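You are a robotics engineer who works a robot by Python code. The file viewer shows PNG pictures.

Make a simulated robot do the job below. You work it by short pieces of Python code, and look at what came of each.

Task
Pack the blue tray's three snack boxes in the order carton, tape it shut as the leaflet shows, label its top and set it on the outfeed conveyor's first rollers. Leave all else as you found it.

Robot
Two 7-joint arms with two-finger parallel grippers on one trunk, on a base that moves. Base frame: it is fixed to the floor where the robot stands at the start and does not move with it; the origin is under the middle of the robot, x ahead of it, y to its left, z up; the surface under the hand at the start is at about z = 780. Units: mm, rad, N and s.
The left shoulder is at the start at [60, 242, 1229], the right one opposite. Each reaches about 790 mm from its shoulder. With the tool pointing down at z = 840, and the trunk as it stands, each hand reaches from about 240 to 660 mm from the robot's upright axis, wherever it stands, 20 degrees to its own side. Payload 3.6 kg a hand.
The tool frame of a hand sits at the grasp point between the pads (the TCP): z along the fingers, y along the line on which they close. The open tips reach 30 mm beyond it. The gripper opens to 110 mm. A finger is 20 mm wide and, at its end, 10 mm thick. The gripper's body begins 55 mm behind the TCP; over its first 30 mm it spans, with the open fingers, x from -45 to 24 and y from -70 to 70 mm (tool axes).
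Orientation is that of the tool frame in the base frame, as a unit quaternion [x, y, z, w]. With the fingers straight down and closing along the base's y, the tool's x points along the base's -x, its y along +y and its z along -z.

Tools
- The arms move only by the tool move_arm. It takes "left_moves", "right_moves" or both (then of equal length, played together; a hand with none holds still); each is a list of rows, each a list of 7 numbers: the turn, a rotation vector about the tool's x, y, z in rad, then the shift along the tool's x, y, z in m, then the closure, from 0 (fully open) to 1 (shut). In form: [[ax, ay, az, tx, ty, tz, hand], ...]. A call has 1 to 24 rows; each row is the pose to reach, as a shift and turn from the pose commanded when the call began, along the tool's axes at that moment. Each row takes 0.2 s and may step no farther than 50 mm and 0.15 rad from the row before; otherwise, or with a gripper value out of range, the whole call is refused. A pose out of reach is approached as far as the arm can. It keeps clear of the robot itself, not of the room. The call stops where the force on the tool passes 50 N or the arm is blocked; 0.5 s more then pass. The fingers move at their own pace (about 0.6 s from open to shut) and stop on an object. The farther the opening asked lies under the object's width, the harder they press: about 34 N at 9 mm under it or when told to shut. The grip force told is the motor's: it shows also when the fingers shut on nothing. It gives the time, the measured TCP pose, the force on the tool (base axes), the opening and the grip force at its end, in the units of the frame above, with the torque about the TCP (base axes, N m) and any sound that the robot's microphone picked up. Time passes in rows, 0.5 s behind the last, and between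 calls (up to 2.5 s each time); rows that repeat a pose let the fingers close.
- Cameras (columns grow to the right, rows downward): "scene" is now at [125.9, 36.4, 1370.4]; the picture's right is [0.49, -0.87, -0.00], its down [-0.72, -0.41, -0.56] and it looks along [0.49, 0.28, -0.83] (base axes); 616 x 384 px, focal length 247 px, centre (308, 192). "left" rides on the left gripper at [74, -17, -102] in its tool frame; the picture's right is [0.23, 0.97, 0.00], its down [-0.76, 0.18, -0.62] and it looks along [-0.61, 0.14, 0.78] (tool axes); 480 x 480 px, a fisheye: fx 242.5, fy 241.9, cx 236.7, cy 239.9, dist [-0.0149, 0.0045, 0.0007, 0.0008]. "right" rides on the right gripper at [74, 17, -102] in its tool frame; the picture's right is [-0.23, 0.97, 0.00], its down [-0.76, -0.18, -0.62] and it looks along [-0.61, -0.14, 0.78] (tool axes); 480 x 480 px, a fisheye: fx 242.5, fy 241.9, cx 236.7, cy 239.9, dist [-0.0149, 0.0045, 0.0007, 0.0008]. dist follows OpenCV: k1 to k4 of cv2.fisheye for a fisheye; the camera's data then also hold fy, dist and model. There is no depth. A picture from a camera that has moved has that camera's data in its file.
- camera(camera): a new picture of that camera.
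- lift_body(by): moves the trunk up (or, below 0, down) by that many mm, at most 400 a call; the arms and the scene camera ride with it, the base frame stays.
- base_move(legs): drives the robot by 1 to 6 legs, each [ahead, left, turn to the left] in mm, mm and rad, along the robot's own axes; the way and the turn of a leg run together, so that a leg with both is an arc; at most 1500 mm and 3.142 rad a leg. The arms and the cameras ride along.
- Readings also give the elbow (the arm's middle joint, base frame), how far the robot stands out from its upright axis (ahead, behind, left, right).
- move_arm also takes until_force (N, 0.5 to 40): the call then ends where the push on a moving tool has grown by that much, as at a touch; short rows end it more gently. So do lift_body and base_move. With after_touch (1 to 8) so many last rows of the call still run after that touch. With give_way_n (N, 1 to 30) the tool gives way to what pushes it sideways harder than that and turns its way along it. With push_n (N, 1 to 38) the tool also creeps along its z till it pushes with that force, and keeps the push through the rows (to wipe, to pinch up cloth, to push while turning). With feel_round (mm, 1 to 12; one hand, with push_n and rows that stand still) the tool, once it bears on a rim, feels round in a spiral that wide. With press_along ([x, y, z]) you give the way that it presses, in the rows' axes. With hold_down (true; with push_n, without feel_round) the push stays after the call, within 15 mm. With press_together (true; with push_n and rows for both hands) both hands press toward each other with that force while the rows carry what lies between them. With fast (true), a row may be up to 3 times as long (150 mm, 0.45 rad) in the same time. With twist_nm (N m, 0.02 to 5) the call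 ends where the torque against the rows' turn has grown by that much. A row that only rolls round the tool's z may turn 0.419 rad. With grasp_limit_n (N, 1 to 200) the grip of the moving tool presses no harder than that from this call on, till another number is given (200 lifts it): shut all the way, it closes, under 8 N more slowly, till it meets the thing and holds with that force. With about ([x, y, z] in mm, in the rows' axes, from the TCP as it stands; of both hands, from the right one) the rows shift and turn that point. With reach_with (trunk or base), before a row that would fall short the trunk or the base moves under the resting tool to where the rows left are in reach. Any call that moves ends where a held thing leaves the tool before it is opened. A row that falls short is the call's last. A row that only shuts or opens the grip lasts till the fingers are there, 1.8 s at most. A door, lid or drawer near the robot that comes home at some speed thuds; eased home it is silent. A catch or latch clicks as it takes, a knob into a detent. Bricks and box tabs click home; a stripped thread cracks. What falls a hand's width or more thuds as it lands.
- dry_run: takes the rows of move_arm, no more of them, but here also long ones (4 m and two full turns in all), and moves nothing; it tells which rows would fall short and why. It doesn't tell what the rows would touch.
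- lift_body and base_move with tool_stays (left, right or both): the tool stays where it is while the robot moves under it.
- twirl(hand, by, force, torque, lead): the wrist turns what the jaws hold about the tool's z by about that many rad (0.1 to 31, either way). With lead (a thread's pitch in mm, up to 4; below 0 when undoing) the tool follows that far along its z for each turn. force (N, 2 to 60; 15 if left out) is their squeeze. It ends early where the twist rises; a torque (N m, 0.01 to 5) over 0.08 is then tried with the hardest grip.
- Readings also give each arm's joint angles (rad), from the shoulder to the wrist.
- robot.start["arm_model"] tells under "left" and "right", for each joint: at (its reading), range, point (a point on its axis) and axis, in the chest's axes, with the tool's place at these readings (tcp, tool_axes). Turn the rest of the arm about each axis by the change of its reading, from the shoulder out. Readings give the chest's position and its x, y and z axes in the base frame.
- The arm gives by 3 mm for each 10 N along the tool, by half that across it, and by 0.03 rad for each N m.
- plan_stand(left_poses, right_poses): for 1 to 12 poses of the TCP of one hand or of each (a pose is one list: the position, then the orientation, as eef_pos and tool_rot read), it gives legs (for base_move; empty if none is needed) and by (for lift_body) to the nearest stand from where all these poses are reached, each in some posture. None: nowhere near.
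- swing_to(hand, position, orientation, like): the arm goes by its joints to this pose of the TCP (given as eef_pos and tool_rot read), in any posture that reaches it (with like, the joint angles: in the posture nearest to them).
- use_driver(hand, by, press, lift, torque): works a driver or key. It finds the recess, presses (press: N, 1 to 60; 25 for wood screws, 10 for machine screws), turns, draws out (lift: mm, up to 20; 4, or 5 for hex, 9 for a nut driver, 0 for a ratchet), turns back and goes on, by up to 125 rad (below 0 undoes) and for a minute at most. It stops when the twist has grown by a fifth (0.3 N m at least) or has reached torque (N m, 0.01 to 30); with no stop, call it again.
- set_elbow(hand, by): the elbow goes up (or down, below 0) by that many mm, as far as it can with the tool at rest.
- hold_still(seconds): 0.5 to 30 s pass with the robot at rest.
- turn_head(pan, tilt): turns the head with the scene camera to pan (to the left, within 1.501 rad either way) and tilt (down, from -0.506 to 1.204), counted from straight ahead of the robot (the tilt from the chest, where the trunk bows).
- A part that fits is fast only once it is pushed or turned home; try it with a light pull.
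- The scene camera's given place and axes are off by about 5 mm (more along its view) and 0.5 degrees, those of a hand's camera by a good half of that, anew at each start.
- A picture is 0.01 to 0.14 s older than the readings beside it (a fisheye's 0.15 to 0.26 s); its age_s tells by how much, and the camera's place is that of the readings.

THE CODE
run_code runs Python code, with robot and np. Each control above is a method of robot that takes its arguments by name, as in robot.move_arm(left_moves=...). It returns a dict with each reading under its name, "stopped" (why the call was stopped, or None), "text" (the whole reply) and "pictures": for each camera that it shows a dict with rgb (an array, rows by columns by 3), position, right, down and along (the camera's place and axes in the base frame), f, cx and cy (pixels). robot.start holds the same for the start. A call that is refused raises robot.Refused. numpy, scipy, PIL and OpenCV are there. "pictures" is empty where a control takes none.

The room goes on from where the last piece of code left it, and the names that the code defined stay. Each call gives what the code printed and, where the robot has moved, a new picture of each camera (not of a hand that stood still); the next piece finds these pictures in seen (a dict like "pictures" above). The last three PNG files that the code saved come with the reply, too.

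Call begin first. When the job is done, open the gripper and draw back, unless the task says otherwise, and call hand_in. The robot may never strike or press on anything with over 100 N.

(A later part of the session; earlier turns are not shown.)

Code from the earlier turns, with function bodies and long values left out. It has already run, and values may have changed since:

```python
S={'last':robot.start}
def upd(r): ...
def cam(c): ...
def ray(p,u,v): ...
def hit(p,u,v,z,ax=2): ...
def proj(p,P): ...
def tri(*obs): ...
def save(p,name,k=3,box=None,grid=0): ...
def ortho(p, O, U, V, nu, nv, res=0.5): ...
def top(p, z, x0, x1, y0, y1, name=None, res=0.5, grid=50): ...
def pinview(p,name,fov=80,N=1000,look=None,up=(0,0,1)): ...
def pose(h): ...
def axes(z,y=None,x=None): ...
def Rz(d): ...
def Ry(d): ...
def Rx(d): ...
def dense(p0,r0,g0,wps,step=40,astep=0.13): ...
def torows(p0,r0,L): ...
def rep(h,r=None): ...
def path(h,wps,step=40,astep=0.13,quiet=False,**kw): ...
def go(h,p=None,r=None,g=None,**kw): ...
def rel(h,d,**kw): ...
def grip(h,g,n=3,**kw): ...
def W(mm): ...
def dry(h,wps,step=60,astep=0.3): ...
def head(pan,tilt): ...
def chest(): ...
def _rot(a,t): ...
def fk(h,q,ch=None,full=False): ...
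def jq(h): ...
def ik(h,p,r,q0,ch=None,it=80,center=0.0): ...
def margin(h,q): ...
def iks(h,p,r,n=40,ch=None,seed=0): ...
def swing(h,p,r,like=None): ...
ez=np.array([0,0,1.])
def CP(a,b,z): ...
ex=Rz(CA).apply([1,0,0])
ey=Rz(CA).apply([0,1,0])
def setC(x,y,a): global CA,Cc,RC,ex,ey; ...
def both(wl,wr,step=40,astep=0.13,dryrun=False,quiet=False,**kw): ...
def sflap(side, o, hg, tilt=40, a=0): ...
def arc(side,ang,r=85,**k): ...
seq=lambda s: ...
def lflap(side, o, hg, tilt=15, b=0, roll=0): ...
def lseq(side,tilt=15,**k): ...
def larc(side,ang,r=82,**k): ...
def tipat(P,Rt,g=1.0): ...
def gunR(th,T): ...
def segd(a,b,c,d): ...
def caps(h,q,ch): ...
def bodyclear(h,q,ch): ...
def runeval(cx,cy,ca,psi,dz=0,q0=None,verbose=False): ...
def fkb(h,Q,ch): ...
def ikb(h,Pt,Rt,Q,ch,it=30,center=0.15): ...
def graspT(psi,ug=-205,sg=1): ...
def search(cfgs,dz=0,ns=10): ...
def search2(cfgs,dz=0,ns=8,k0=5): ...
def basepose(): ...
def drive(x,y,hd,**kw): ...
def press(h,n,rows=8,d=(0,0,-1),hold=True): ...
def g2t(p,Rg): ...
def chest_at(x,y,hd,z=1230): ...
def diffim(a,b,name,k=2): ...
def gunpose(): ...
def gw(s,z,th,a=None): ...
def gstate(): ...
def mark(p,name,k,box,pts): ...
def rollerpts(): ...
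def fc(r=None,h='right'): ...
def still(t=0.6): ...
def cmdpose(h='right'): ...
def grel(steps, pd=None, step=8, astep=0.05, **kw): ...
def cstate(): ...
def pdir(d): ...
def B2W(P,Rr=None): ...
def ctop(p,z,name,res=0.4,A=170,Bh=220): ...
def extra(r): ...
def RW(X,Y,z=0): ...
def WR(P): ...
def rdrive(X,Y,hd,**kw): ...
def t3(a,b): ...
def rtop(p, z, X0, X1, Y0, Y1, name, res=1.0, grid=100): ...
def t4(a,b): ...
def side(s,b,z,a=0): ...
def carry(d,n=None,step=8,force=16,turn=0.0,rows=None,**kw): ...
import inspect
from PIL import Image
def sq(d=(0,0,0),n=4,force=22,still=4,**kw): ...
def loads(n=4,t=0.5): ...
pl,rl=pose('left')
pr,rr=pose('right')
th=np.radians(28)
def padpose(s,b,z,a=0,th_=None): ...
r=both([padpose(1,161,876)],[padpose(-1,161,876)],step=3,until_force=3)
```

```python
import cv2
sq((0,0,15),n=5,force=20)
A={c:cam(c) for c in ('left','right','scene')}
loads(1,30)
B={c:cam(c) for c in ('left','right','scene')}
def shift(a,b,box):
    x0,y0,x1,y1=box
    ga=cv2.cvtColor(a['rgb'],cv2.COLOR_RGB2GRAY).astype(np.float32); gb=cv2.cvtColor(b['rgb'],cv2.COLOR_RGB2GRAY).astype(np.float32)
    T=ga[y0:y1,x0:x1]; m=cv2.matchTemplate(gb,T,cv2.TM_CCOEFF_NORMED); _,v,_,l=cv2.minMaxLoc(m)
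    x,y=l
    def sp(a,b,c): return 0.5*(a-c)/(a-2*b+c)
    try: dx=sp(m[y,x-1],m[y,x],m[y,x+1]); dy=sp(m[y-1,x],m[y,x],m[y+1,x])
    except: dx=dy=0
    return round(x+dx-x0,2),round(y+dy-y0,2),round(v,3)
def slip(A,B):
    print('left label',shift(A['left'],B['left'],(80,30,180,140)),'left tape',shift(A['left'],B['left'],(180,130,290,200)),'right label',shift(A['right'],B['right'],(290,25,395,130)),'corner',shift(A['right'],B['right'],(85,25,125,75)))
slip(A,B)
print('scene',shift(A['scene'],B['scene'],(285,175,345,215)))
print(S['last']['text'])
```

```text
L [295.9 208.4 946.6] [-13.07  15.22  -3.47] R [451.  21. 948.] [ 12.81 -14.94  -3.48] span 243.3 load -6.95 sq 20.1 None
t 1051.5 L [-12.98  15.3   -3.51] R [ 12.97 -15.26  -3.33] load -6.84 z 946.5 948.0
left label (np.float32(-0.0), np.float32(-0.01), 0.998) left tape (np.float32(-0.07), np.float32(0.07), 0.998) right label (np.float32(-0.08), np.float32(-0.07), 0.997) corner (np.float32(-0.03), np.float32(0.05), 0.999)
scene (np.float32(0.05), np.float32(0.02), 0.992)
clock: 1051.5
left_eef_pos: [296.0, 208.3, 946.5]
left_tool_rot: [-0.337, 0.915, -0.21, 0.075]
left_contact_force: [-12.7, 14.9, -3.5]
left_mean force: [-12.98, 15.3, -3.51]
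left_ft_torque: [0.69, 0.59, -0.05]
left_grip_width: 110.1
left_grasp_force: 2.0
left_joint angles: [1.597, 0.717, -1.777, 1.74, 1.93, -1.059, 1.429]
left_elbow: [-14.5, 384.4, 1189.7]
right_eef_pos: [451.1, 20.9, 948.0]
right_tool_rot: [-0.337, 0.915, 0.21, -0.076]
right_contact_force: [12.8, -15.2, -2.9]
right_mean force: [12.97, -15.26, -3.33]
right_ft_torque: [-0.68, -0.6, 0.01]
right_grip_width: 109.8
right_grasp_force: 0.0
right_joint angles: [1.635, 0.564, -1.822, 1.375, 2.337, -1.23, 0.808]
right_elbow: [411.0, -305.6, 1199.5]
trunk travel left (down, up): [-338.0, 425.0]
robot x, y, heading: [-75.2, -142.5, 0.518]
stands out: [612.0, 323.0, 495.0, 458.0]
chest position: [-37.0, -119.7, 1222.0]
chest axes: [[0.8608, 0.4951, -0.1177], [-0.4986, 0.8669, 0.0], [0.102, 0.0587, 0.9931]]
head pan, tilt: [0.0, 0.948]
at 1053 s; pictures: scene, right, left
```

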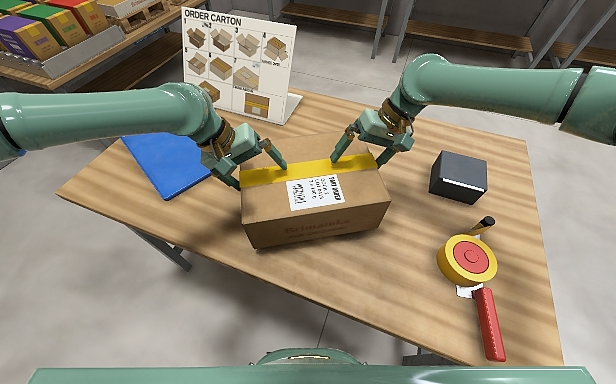

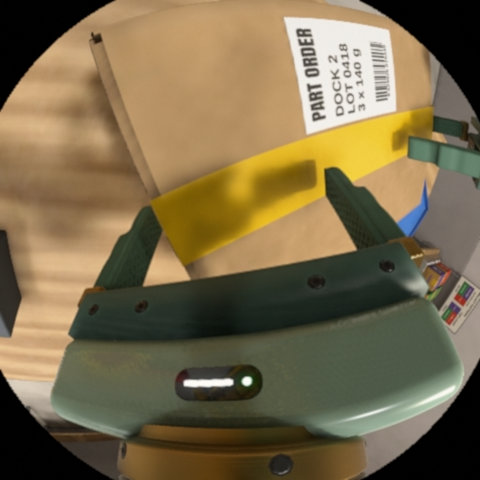

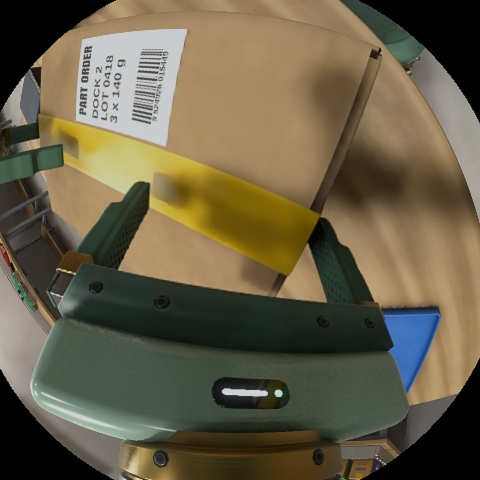

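```python
r=carry((0,0,0),force=20,turn=-5.35,n=8)
B={c:cam(c) for c in ('left','right')}; slip(A,B)
r=carry((0,0,0),force=20,turn=-5.35,n=8)
B={c:cam(c) for c in ('left','right')}; slip(A,B)
d=pose('left')[0]-pose('right')[0]; print('line',np.degrees(np.arctan2(-d[0],d[1])),d[2])
loads(1,1.0)
```

```text
left pos [304.5 214.1 947.1] z [ 0.251 -0.35  -0.902] y [-0.522  0.736 -0.431] F [-11.2, 15.9, -3.7] T [0.71, 0.54, -0.09] w 110.1 gf 1.6 stop: None
right pos [441.6  14.3 947. ] z [-0.248  0.357 -0.9  ] y [-0.519  0.736  0.435] F [12.2, -15.1, -3.8] T [-0.66, -0.56, -0.04] w 109.8 gf 0.1 stop: None
span 242.3147952560883 load -7.5
left label (np.float32(1.92), np.float32(-1.99), 0.931) left tape (np.float32(1.38), np.float32(-0.96), 0.978) right label (np.float32(-0.31), np.float32(0.14), 0.971) corner (np.float32(0.82), np.float32(0.4), 0.919)
left pos [314.1 222.  947.3] z [ 0.215 -0.372 -0.903] y [-0.452  0.781 -0.43 ] F [-11.1, 17.6, -2.4] T [0.76, 0.44, -0.09] w 110.1 gf 2.1 stop: None
right pos [431.7   7.5 947. ] z [-0.222  0.379 -0.898] y [-0.439  0.784  0.439] F [10.9, -16.5, -3.1] T [-0.77, -0.51, -0.02] w 109.8 gf 0.3 stop: None
span 244.62236201950137 load -5.5
left label (np.float32(1.95), np.float32(-2.66), 0.852) left tape (np.float32(3.28), np.float32(0.04), 0.904) right label (np.float32(-0.87), np.float32(0.15), 0.968) corner (np.float32(1.15), np.float32(-0.02), 0.926)
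line 28.733832985055177 0.2999999999999545
t 1062.8 L [-10.06  17.41  -3.51] R [ 10.28 -17.38  -3.6 ] load -7.11 z 947.3 946.8
at 1063 s; pictures: scene, right, left
```

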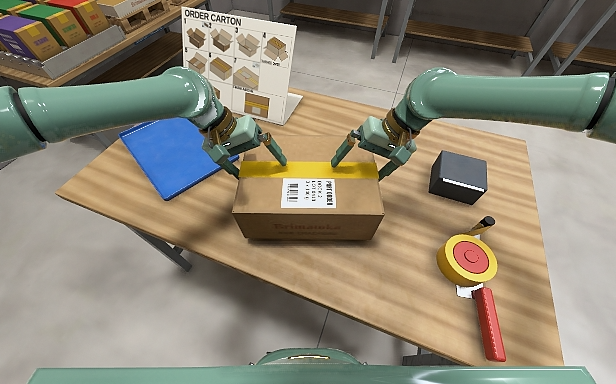

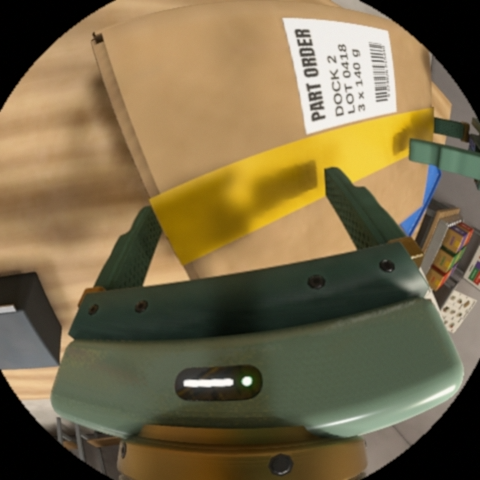

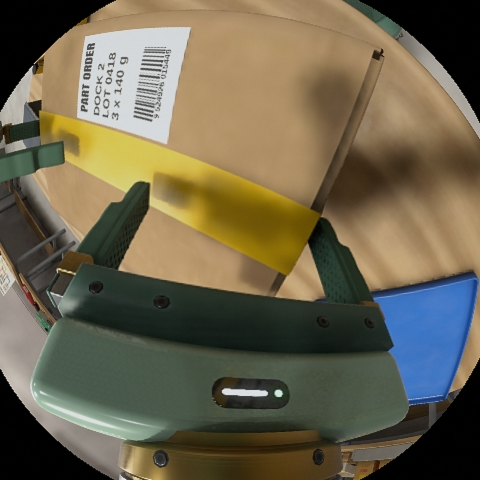

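```python
r=carry((0,0,80),force=22,step=8)
A={c:cam(c) for c in ('left','right')}
r=upd(robot.base_move(legs=[[-60,0,0]])); extra(r); rep('left',r); rep('right',r)
loads(1,1.0)
B={c:cam(c) for c in ('left','right')}; slip(A,B)
```

```text
left pos [ 314.1  221.7 1026.8] z [ 0.215 -0.371 -0.904] y [-0.453  0.782 -0.428] F [-11.0, 18.7, -3.5] T [0.88, 0.45, -0.12] w 110.1 gf 2.0 stop: None
right pos [ 432.2    9.2 1026.7] z [-0.221  0.373 -0.901] y [-0.442  0.785  0.434] F [11.3, -18.9, -3.7] T [-0.88, -0.5, -0.04] w 109.8 gf 0.6 stop: None
span 243.11287501899193 load -7.2
left pos [ 263.9  191.3 1025.6] z [ 0.215 -0.372 -0.903] y [-0.452  0.781 -0.43 ] F [-10.8, 18.2, -3.5] T [0.82, 0.48, -0.16] w 110.1 gf 1.7 stop: None
right pos [ 379.8  -21.8 1026.3] z [-0.223  0.374 -0.9  ] y [-0.441  0.785  0.436] F [11.5, -17.8, -3.1] T [-0.8, -0.47, -0.07] w 109.8 gf 0.0 stop: None
t 1071.6 L [-10.54  18.29  -3.36] R [ 10.81 -18.26  -3.62] load -6.98 z 1027.1 1026.3
left label (np.float32(0.8), np.float32(-0.27), 0.909) left tape (np.float32(-1.22), np.float32(-0.93), 0.988) right label (np.float32(-0.03), np.float32(-0.0), 0.999) corner (np.float32(0.06), np.float32(0.07), 0.968)
at 1073 s; pictures: scene, right, left
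```

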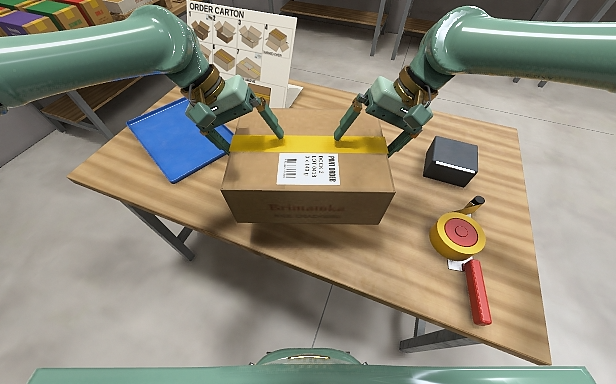

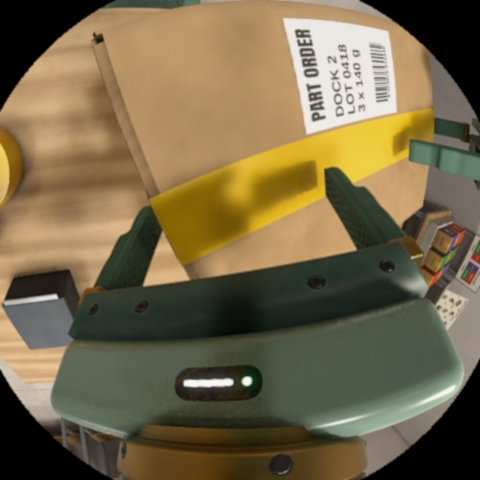

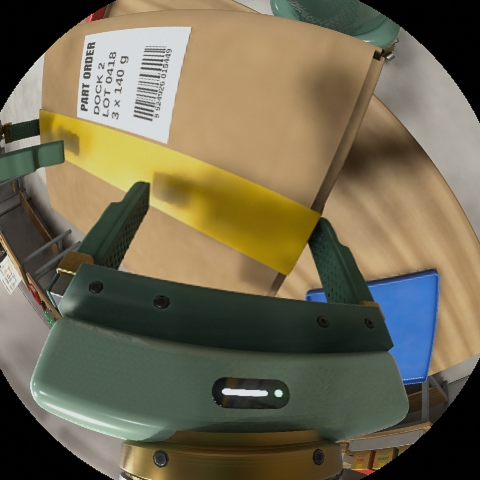

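```python
def chk():
    r=S['last']; fl=np.array(r['left_contact_force']); fr=np.array(r['right_contact_force'])
    print('  squeeze %.1f load %.1f span %.1f z %.0f'%(np.hypot(*fl[:2]),fl[2]+fr[2],np.linalg.norm(pose('left')[0]-pose('right')[0]),pose('left')[0][2]))
    return np.hypot(*fl[:2])>15 and fl[2]+fr[2]<-4.5 and not r['stopped']
r=rdrive(-400,-150,0)
if chk():
    r=rdrive(-490,-150,-45)
    if chk():
        r=rdrive(-490,-150,-90); chk()
B={c:cam(c) for c in ('left','right')}; slip(A,B)
```

```text
base [-370.4   -210.1      0.146] None
room [-397.653 -152.35 ] -0.23481619108998153 [574.0, 309.0, 484.0, 488.0]
  squeeze 21.4 load -6.5 span 242.2 z 1026
base [-464.1   -222.6     -0.639] None
room [-492.168 -150.698] -45.212003108859605 [573.0, 307.0, 483.0, 490.0]
  squeeze 21.4 load -5.5 span 242.6 z 1027
base [-459.    -222.9     -1.421] None
room [-487.171 -151.757] -90.01730268808998 [573.0, 306.0, 484.0, 488.0]
  squeeze 21.6 load -7.1 span 242.7 z 1026
left label (np.float32(0.75), np.float32(-0.1), 0.945) left tape (np.float32(-18.07), np.float32(102.04), 0.8) right label (np.float32(-0.04), np.float32(0.16), 0.989) corner (np.float32(15.93), np.float32(47.43), 0.612)
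at 1105 s; pictures: scene, right, left
```

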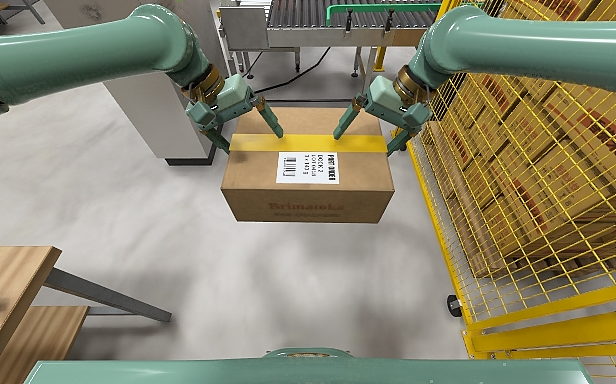

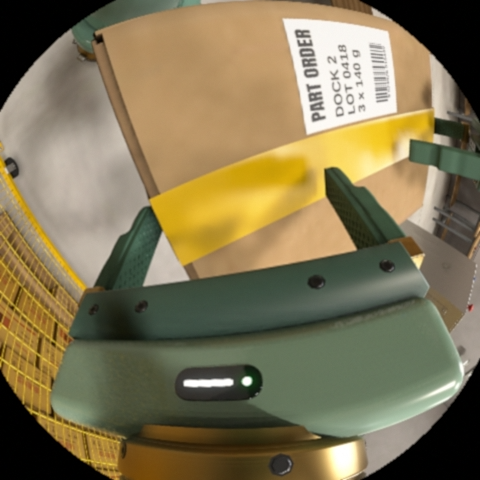

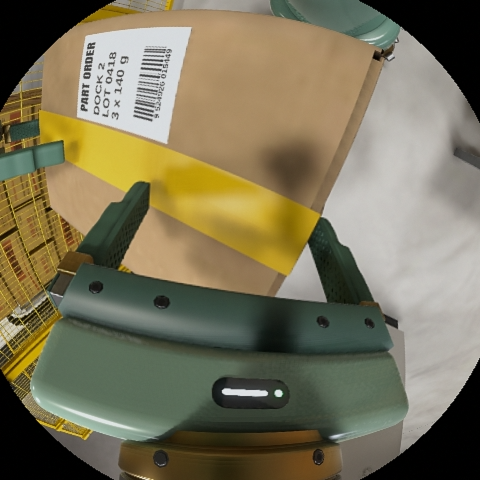

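```python
r=rdrive(-490,-1400,-90); chk()
B={c:cam(c) for c in ('left','right')}; slip(A,B)
p=cam('scene'); im=Image.fromarray(p['rgb']); im.resize((im.width*2,im.height*2),Image.LANCZOS).save('/tmp/lane.png')
```

```text
base [ -276.4   -1465.9      -1.426] None
room [ -492.496 -1408.086] -90.30378158565539 [574.0, 305.0, 484.0, 489.0]
  squeeze 20.9 load -7.7 span 241.8 z 1026
left label (np.float32(0.57), np.float32(-0.08), 0.928) left tape (np.float32(-41.83), np.float32(97.43), 0.776) right label (np.float32(-0.17), np.float32(0.1), 0.988) corner (np.float32(34.87), np.float32(99.32), 0.585)
at 1140 s; pictures: scene, right, left, lane.png
```

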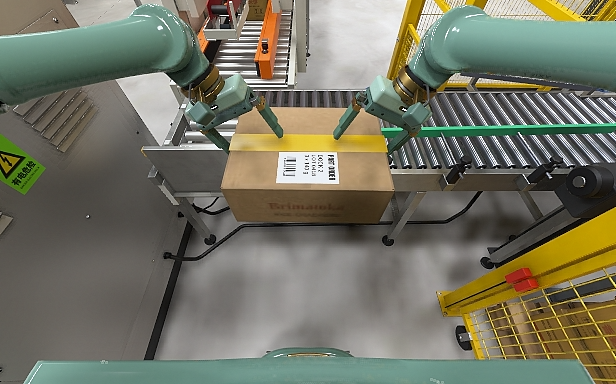

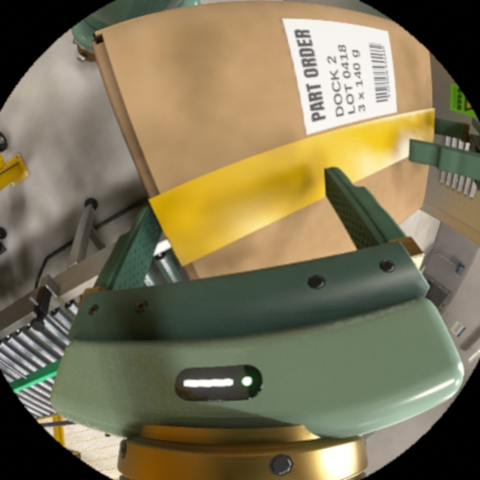

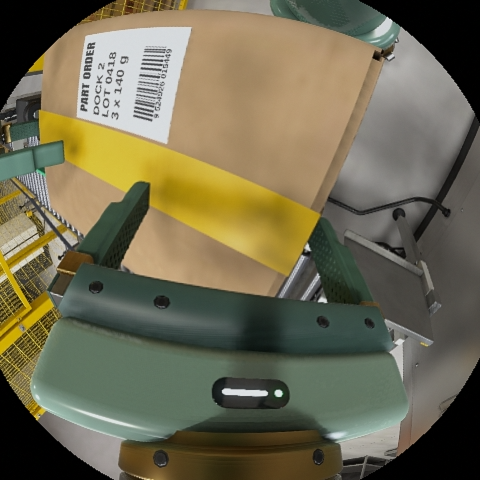

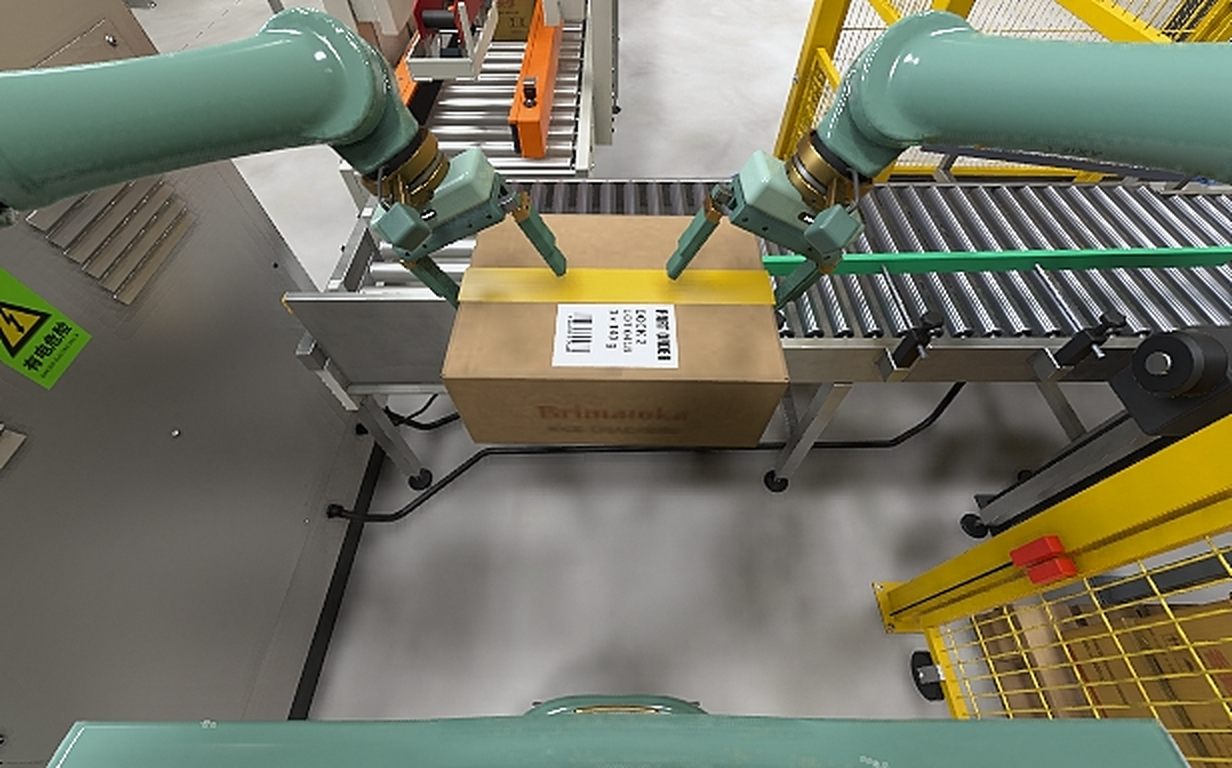

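```python
import os,glob
fs=sorted(glob.glob('/tmp/**/*.png',recursive=True)+glob.glob('*.png'),key=os.path.getmtime)
print([os.path.basename(f) for f in fs[-60:]]); print(os.getcwd())
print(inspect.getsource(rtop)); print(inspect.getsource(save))
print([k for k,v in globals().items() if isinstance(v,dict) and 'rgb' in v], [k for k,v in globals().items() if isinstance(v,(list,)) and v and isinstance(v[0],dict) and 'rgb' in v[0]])
```

```text
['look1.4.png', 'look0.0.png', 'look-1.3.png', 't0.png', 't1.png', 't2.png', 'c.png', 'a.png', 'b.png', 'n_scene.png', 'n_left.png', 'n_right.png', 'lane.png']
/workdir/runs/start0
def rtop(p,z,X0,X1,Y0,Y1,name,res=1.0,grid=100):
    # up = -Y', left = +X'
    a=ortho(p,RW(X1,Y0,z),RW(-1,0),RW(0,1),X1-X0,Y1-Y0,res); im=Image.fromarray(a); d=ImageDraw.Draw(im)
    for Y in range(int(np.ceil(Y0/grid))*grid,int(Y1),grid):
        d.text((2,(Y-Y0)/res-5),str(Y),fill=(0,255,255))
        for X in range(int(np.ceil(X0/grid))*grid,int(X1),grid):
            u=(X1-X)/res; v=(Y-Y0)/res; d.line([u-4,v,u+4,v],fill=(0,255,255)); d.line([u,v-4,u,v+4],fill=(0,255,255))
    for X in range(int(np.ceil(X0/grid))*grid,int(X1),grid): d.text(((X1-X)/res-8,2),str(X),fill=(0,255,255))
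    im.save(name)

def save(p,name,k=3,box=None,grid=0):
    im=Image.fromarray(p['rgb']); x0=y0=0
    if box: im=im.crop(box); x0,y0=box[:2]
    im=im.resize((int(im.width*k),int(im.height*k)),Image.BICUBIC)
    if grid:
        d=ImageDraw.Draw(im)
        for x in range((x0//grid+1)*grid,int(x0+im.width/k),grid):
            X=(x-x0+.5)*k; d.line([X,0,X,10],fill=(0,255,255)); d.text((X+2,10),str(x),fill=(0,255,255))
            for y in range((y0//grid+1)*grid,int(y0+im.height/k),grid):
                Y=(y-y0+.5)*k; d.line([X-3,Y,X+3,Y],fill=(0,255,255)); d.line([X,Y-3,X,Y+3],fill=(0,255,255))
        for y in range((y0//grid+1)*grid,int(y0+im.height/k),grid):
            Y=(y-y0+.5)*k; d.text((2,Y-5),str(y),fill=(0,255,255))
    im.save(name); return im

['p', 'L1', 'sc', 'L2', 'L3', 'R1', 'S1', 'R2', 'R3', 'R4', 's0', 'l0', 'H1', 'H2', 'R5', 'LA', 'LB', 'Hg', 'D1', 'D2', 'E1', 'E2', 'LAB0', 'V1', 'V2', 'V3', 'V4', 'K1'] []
at 1140 s; pictures: none, as the robot has not moved
```

```python
for k in ('V1','V2','V3','V4'):
    v=globals()[k]; print(k,WR(v['position']),v['along'],v['rgb'].shape)
ims=[Image.fromarray(globals()[k]['rgb']) for k in ('V1','V2','V3','V4')]
Wd=max(i.width for i in ims); Hh=max(i.height for i in ims)
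M=Image.new('RGB',(2*Wd,2*Hh))
for i,im in enumerate(ims): M.paste(im,((i%2)*Wd,(i//2)*Hh))
M=M.resize((int(M.width*1.4),int(M.height*1.4)),Image.LANCZOS); M.save('/tmp/survey.png')
rtop(cam('scene'),657,-1300,300,-2900,-1900,'/tmp/now_top.png',res=1.4)
```

```text
V1 [-347.599   10.092 1412.   ] [ 0.07  -0.897 -0.437] (384, 616, 3)
V2 [-455.994 -192.376 1416.8  ] [ 0.141 -0.909 -0.391] (384, 616, 3)
V3 [ -493.101 -1552.52   1398.3  ] [ 0.121 -0.817 -0.564] (384, 616, 3)
V4 [ -431.702 -1891.513  1376.6  ] [ 0.098 -0.652 -0.752] (384, 616, 3)
at 1142 s; pictures: survey.png, now_top.png
```

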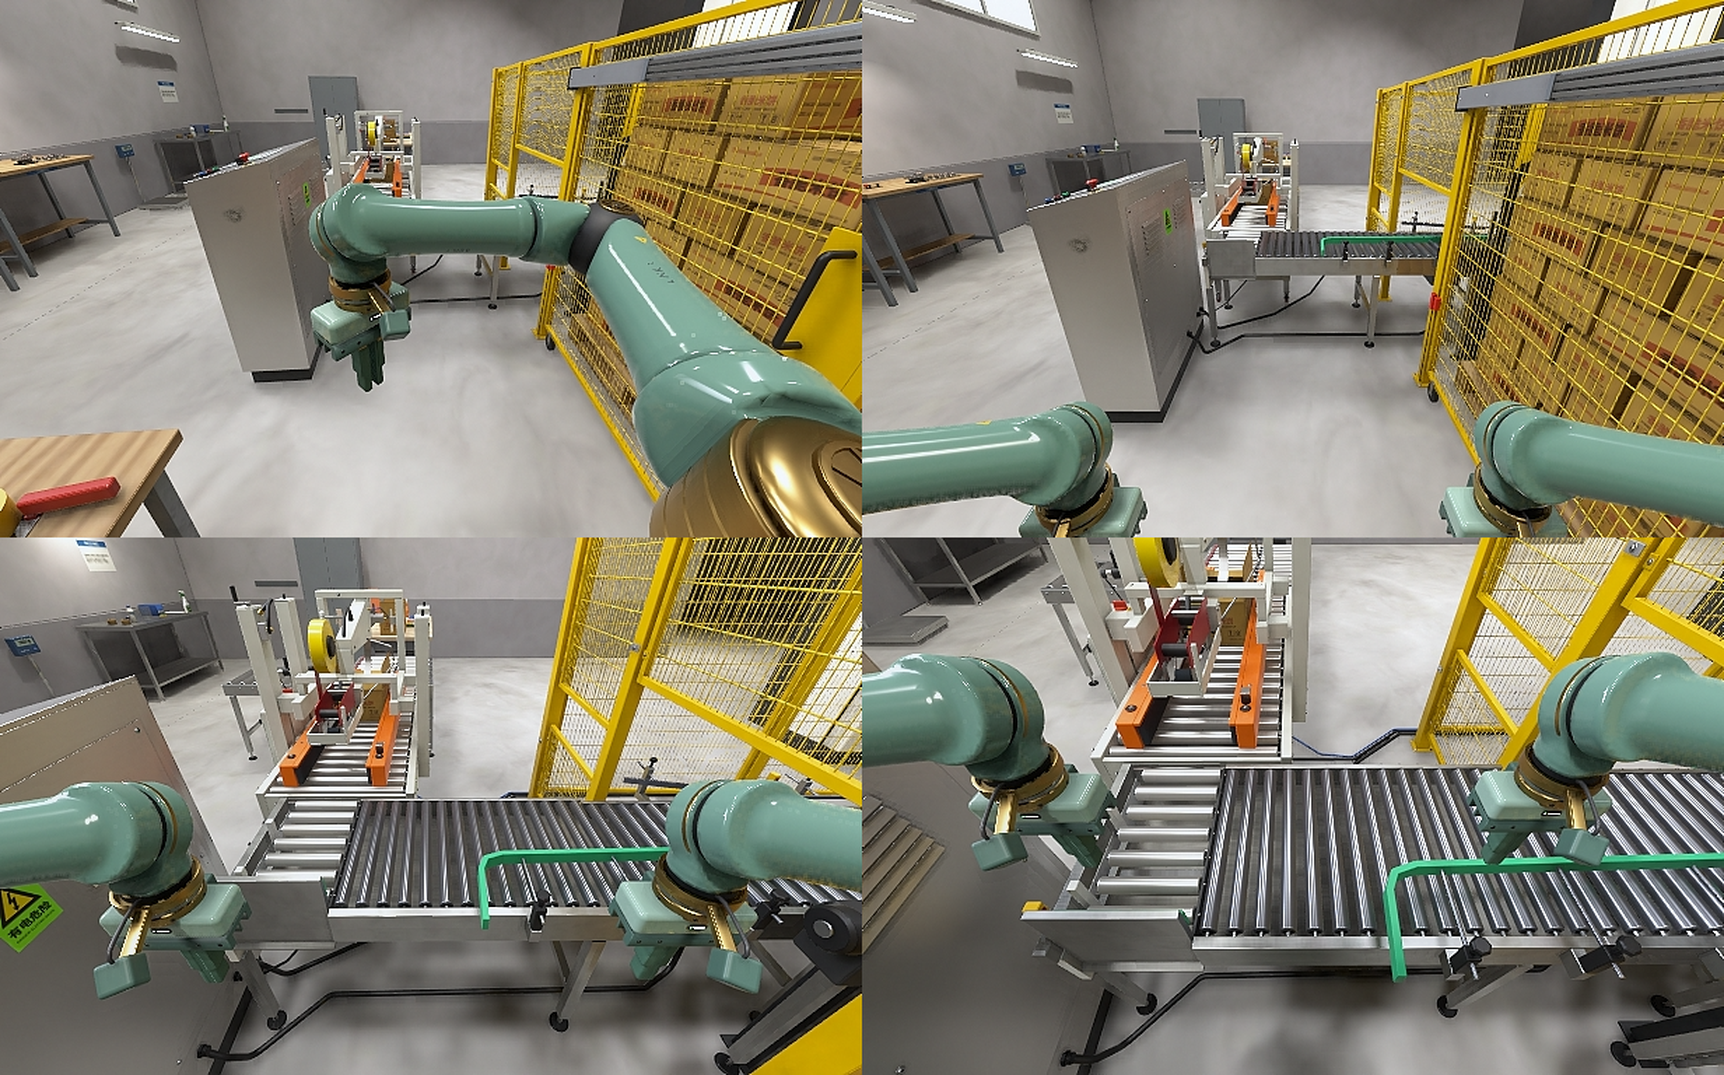

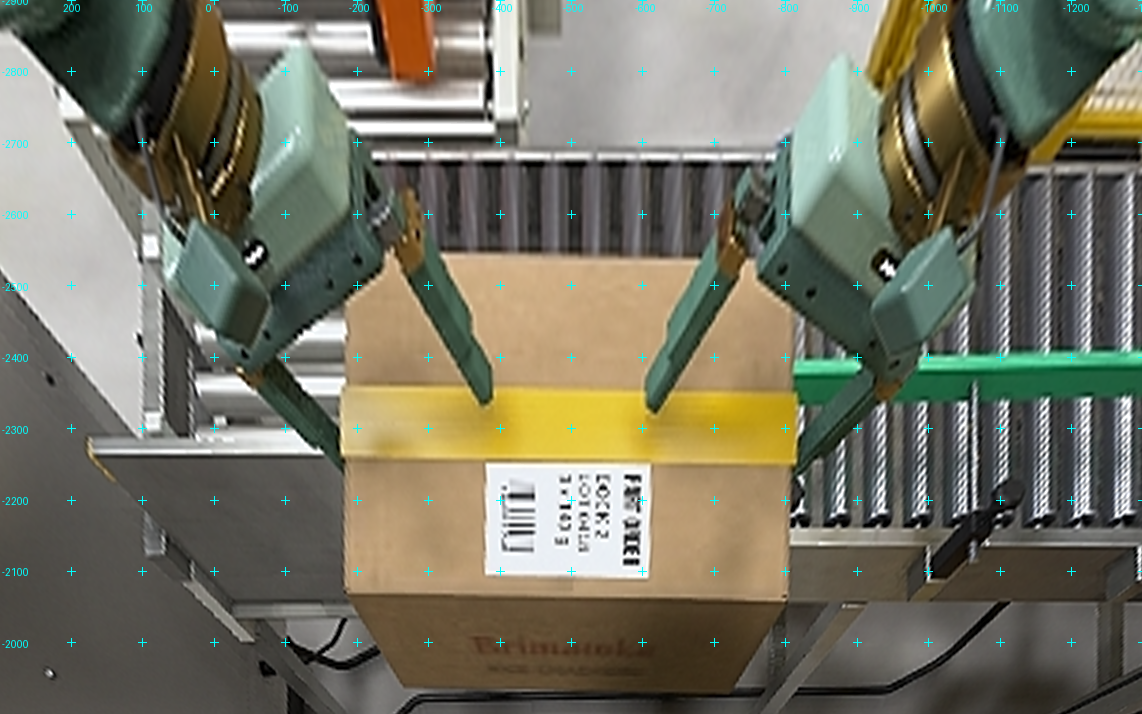

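```python
p=cam('scene')
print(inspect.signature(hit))
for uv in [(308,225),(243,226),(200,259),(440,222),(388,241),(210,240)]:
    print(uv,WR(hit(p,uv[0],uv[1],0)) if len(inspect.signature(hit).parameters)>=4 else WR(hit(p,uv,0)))
b=basepose(); bc=WR([b[0],b[1],0])
for z in (150,250,350,450):
    q=hit(p,308,348,z) if len(inspect.signature(hit).parameters)>=4 else hit(p,(308,348),z)
    print(z,WR(q)-bc)
```

```text
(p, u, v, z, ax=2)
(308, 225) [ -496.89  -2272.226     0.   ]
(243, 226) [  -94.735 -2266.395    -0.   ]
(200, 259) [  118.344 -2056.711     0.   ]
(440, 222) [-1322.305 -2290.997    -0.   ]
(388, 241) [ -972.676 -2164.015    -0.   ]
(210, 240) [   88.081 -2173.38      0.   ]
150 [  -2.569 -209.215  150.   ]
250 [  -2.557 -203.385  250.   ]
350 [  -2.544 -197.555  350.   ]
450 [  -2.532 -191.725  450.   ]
at 1144 s; pictures: none, as the robot has not moved
```

```python
r=rdrive(-410,-1650,-90)
if chk():
    r=rdrive(-398,-1835,-90); chk()
mid=(pose('left')[0]+pose('right')[0])/2
print('mid',WR(mid),'L',WR(pose('left')[0]),'R',WR(pose('right')[0]),'elbows',WR(r['left_elbow']),WR(r['right_elbow']))
p=cam('scene'); save(p,'/tmp/a.png',k=2); rtop(p,657,-1000,200,-2900,-1900,'/tmp/now_top.png',res=1.2)
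```

```text
base [ -160.4   -1692.9      -1.419] None
room [ -411.745 -1649.88 ] -89.90271112906382 [574.0, 308.0, 484.0, 488.0]
  squeeze 21.2 load -7.0 span 243.3 z 1026
base [ -118.7   -1875.6      -1.418] None
room [ -397.834 -1836.762] -89.84541534955072 [573.0, 305.0, 484.0, 489.0]
  squeeze 20.3 load -7.0 span 242.8 z 1026
mid [ -398.323 -2349.908  1027.05 ] L [ -276.971 -2352.332  1026.4  ] R [ -519.675 -2347.484  1027.7  ] elbows [   18.964 -2155.673  1223.7  ] [ -813.067 -2154.846  1249.4  ]
at 1160 s; pictures: scene, right, left, a.png, now_top.png
```

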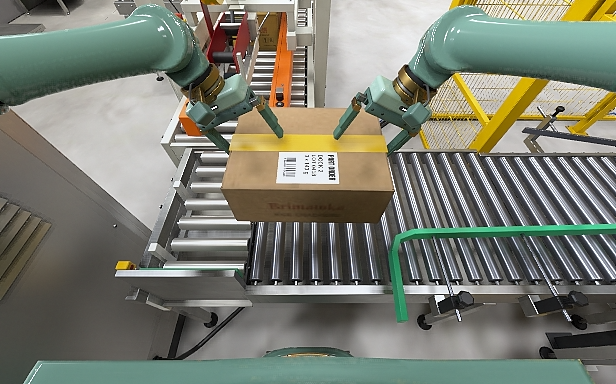

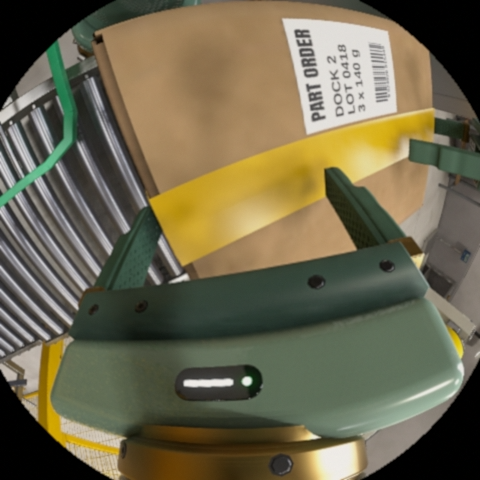

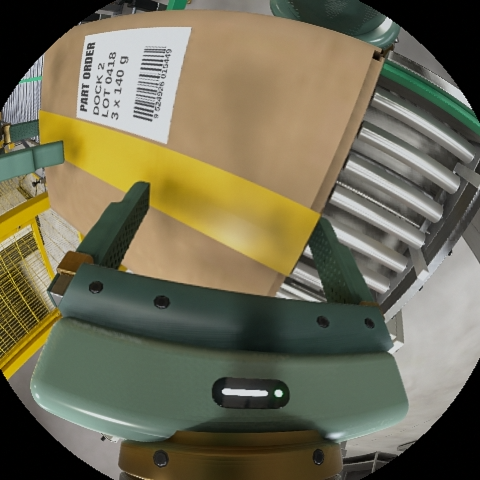

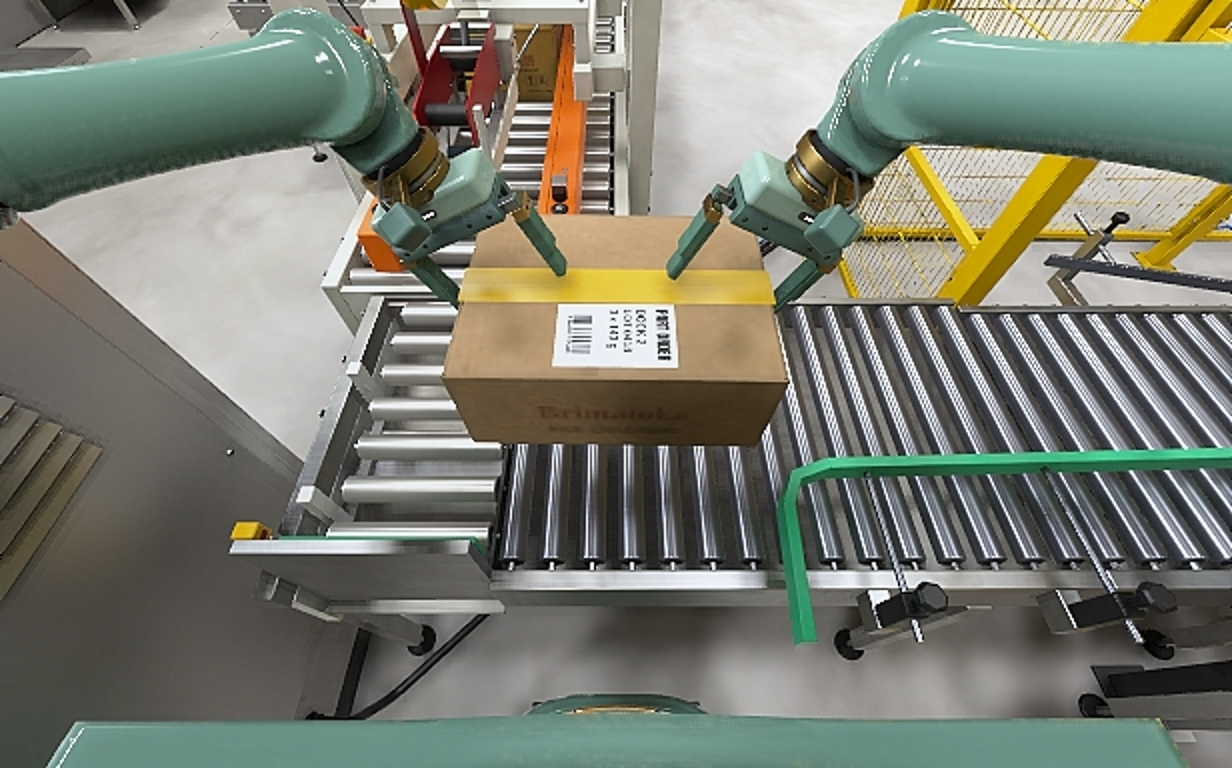

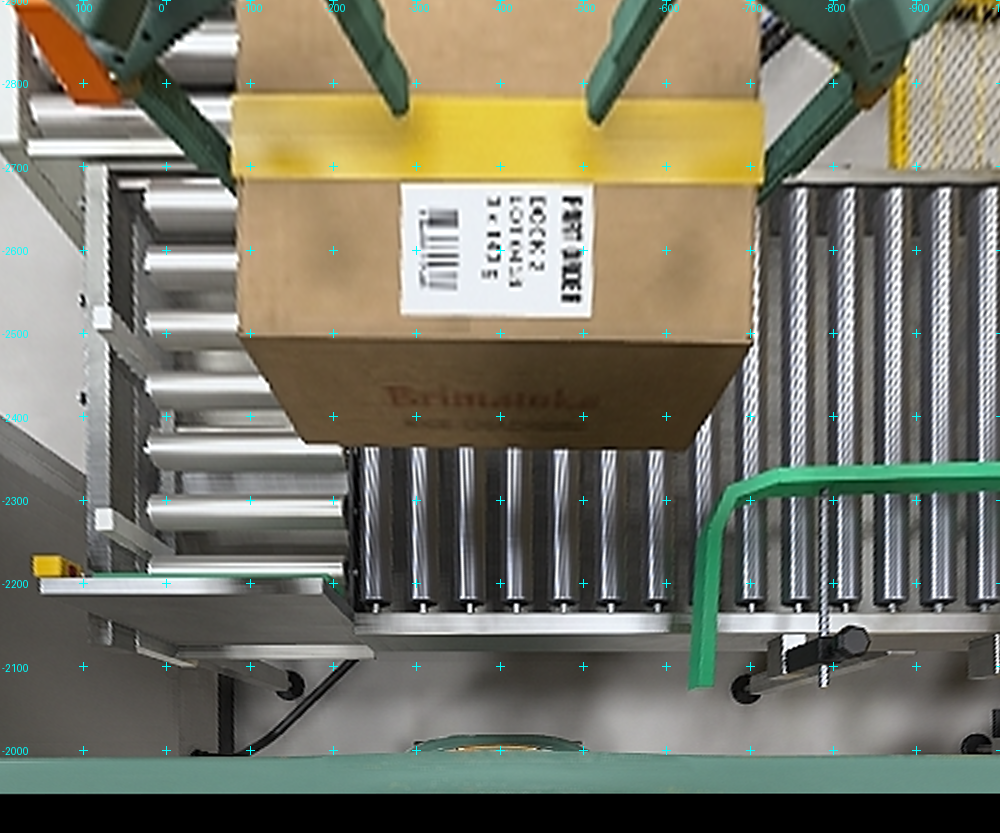

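```python
mid=(pose('left')[0]+pose('right')[0])/2
tgt=RW(-398,-2430,mid[2]); d=tgt-mid; print(d)
pl,rl=pose('left'); pr,rr=pose('right')
for dz in (-100,-160,-225):
    print(dz); both([(pl+d,rl),(pl+d+[0,0,dz],rl)],[(pr+d,rr),(pr+d+[0,0,dz],rr)],dryrun=True)
r=carry(d+[0,0,-30],force=22,step=6); chk()
print(r['left_joint angles'],r['right_joint angles'],r['chest position'])
```

```text
[ 12.296 -79.143  -0.   ]
-100
every row is in reach
-160
every row is in reach
-225
every row is in reach
left pos [   90.3 -2446.5   997.2] z [-0.425 -0.064 -0.903] y [ 0.893  0.136 -0.43 ] F [21.6, 3.7, -2.9] T [0.12, -1.02, -0.12] w 110.1 gf 1.9 stop: None
right pos [ -150.4 -2477.9   996.5] z [ 0.428  0.073 -0.901] y [0.893 0.124 0.434] F [-21.5, -3.9, -3.6] T [-0.15, 0.98, -0.06] w 109.8 gf 0.5 stop: None
span 242.7404787010193 load -6.5
  squeeze 21.9 load -6.5 span 242.7 z 997
[1.614, 0.464, -1.614, 1.122, 2.327, -1.435, 0.986] [1.691, 0.473, -1.766, 1.154, 2.419, -1.344, 0.942] [-111.9, -1915.9, 1223.4]
at 1166 s; pictures: scene, right, left
```

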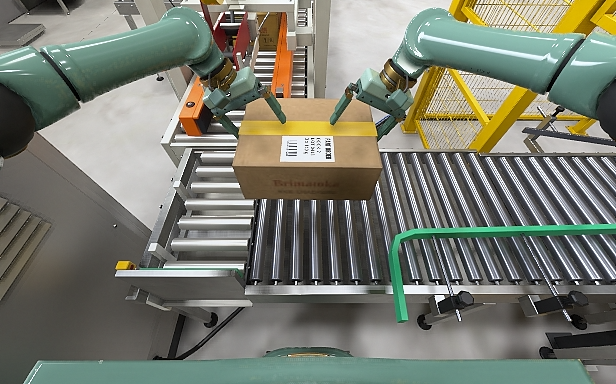

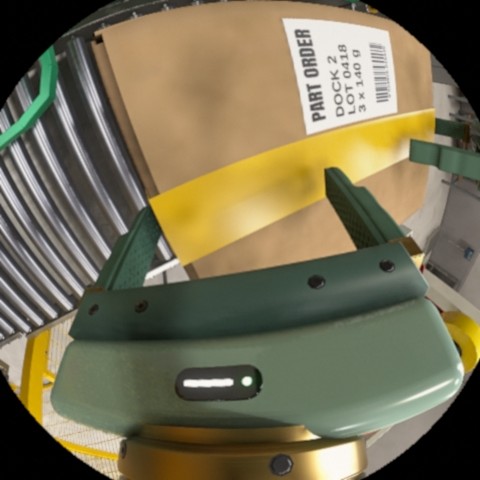

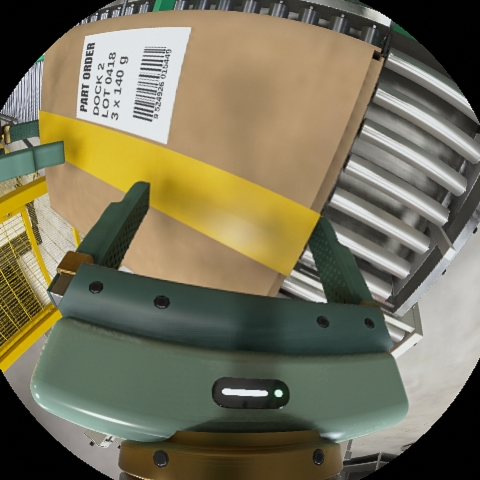

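```python
r=upd(robot.lift_body(by=-100,until_force=8)); extra(r); rep('left',r); rep('right',r)
if chk():
    mid=(pose('left')[0]+pose('right')[0])/2; print(WR(mid),r['chest position'])
    d=RW(-398,-2430,830)-mid; print(d)
    r=carry(d,force=22,step=5); chk()
mid=(pose('left')[0]+pose('right')[0])/2; print(WR(mid),WR(pose('left')[0]),WR(pose('right')[0]))
p=cam('scene'); save(p,'/tmp/a.png',k=2)
```

```text
left pos [   88.6 -2448.2   897.7] z [-0.424 -0.066 -0.903] y [ 0.893  0.137 -0.429] F [21.5, 3.2, -3.8] T [0.16, -1.03, -0.2] w 110.1 gf 1.9 stop: None
right pos [ -151.  -2479.7   898.2] z [ 0.425  0.07  -0.902] y [0.894 0.126 0.431] F [-22.1, -2.9, -4.1] T [-0.19, 0.99, -0.01] w 109.8 gf 0.7 stop: None
  squeeze 21.7 load -7.9 span 241.7 z 898
[ -399.297 -2431.581   897.95 ] [-107.7, -1949.7, 1122.7]
[  1.046   1.757 -67.95 ]
left pos [   90.5 -2444.8   829. ] z [-0.423 -0.064 -0.904] y [ 0.893  0.139 -0.427] F [23.8, 3.9, -3.7] T [0.12, -1.02, -0.15] w 110.1 gf 1.5 stop: None
right pos [ -149.6 -2475.9   829.1] z [ 0.425  0.067 -0.903] y [0.894 0.122 0.43 ] F [-22.8, -4.3, -3.4] T [-0.15, 1.04, 0.01] w 109.8 gf 0.1 stop: None
span 242.10582396960217 load -7.1
  squeeze 24.1 load -7.1 span 242.1 z 829
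[ -397.127 -2428.268   829.05 ] [ -276.102 -2430.845   829.   ] [ -518.153 -2425.691   829.1  ]
at 1180 s; pictures: scene, right, left, a.png
```

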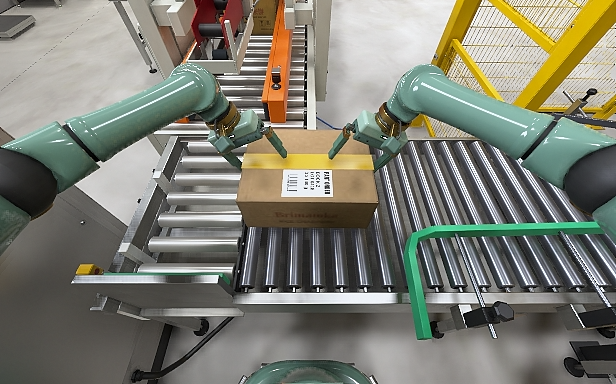

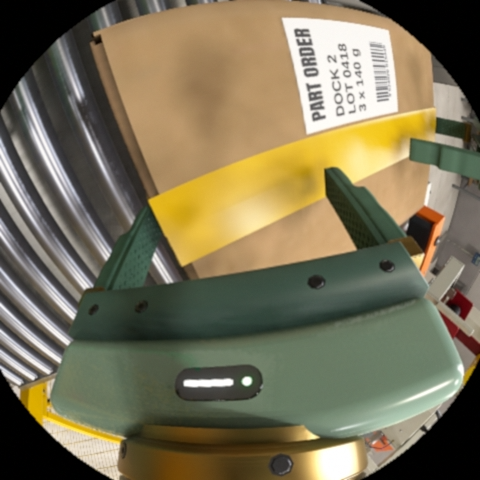

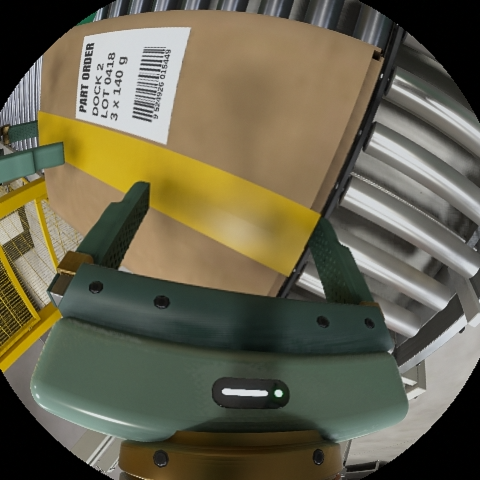

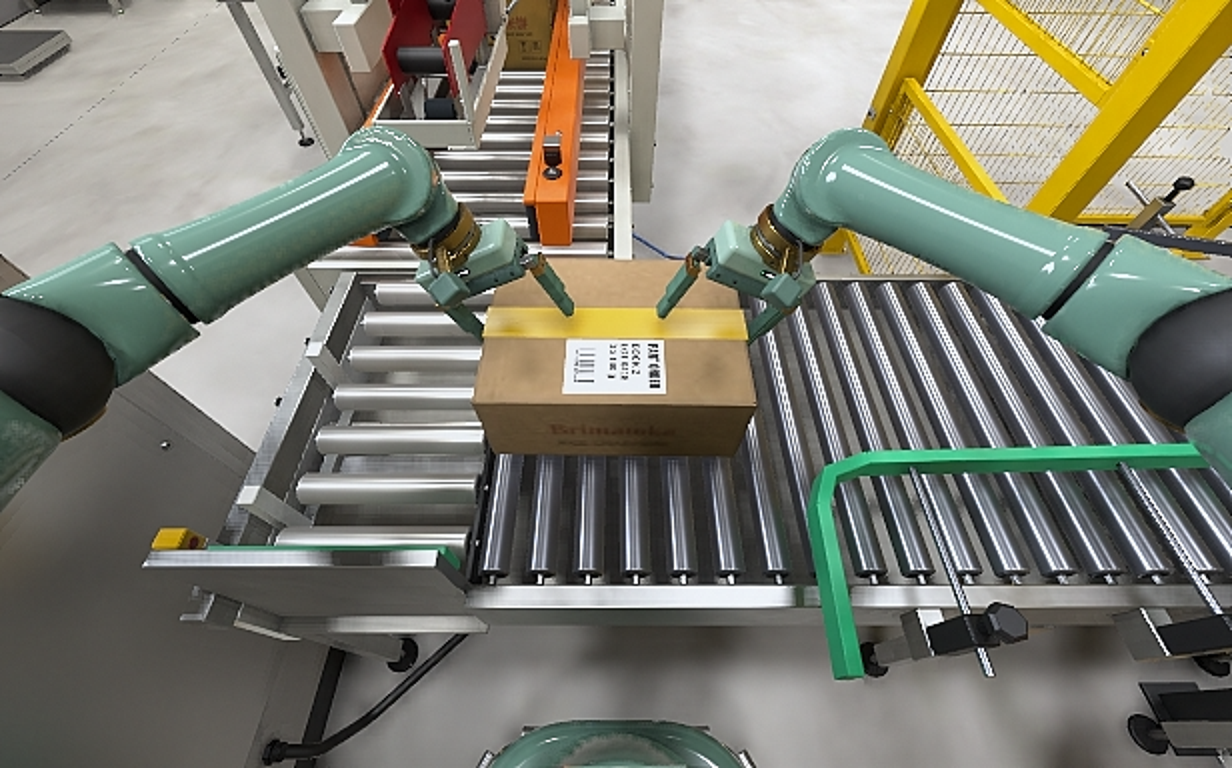

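```python
r=carry((0,0,-6),force=22,turn=1.2,n=4)
for i in range(16):
    r=sq((0,0,-3),n=3,force=22,still=3)
    ld=r['left_mean force'][2]+r['right_mean force'][2]
    if ld>-4.5 or r['stopped']: break
loads(1,1.0)
```

```text
left pos [   88.5 -2442.4   822.7] z [-0.42  -0.075 -0.904] y [ 0.891  0.152 -0.427] F [20.9, 4.1, -3.3] T [0.15, -0.98, -0.09] w 110.1 gf 1.8 stop: None
right pos [ -151.1 -2478.4   823.6] z [ 0.424  0.073 -0.902] y [0.89  0.151 0.431] F [-21.5, -4.7, -2.7] T [-0.18, 0.94, -0.07] w 109.8 gf 0.1 stop: None
span 242.2910852672875 load -6.0
L [   90.4 -2442.    820.5] [21.78  4.15 -3.59] R [ -150.2 -2478.9   819.8] [-22.16  -4.07  -3.36] span 243.4 load -6.95 sq -11.0 None
L [   89.8 -2442.7   817.6] [21.45  3.79 -3.23] R [ -149.9 -2479.6   816.5] [-21.84  -3.82  -3.62] span 242.5 load -6.85 sq -11.0 None
L [   90.3 -2443.    814.2] [21.63  3.99 -3.75] R [ -149.1 -2479.9   814.6] [-22.07  -3.9   -3.69] span 242.2 load -7.44 sq -11.0 None
L [   89.7 -2442.7   811. ] [21.81  3.74 -3.66] R [ -150.6 -2479.2   810.9] [-21.73  -3.99  -3.32] span 243.1 load -6.98 sq -11.3 None
L [   90.  -2443.1   808.3] [21.46  3.66 -3.38] R [ -150.1 -2478.9   808.3] [-21.21  -3.77  -3.34] span 242.8 load -6.72 sq -11.1 None
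L [   89.7 -2443.    804. ] [21.69  3.6  -3.32] R [ -149.6 -2479.1   804.5] [-21.84  -3.9   -3.97] span 242.0 load -7.29 sq -11.3 None
L [   90.4 -2443.2   802.4] [21.28  4.   -3.54] R [ -149.2 -2478.8   801.6] [-21.18  -3.95  -3.58] span 242.2 load -7.12 sq -10.7 None
L [   90.6 -2443.    798.5] [21.56  3.3  -2.45] R [ -150.1 -2478.9   800.1] [-21.46  -3.9   -2.58] span 243.4 load -5.03 sq -11.5 None
L [   90.5 -2443.    798.1] [21.65  3.16  2.54] R [ -148.3 -2479.1   798.9] [-21.38  -3.06   2.71] span 241.5 load 5.25 sq -11.6 None
t 1199.2 L [21.22  3.4   2.41] R [-21.72  -3.06   2.44] load 4.85 z 798.0 798.8
at 1200 s; pictures: scene, right, left
```

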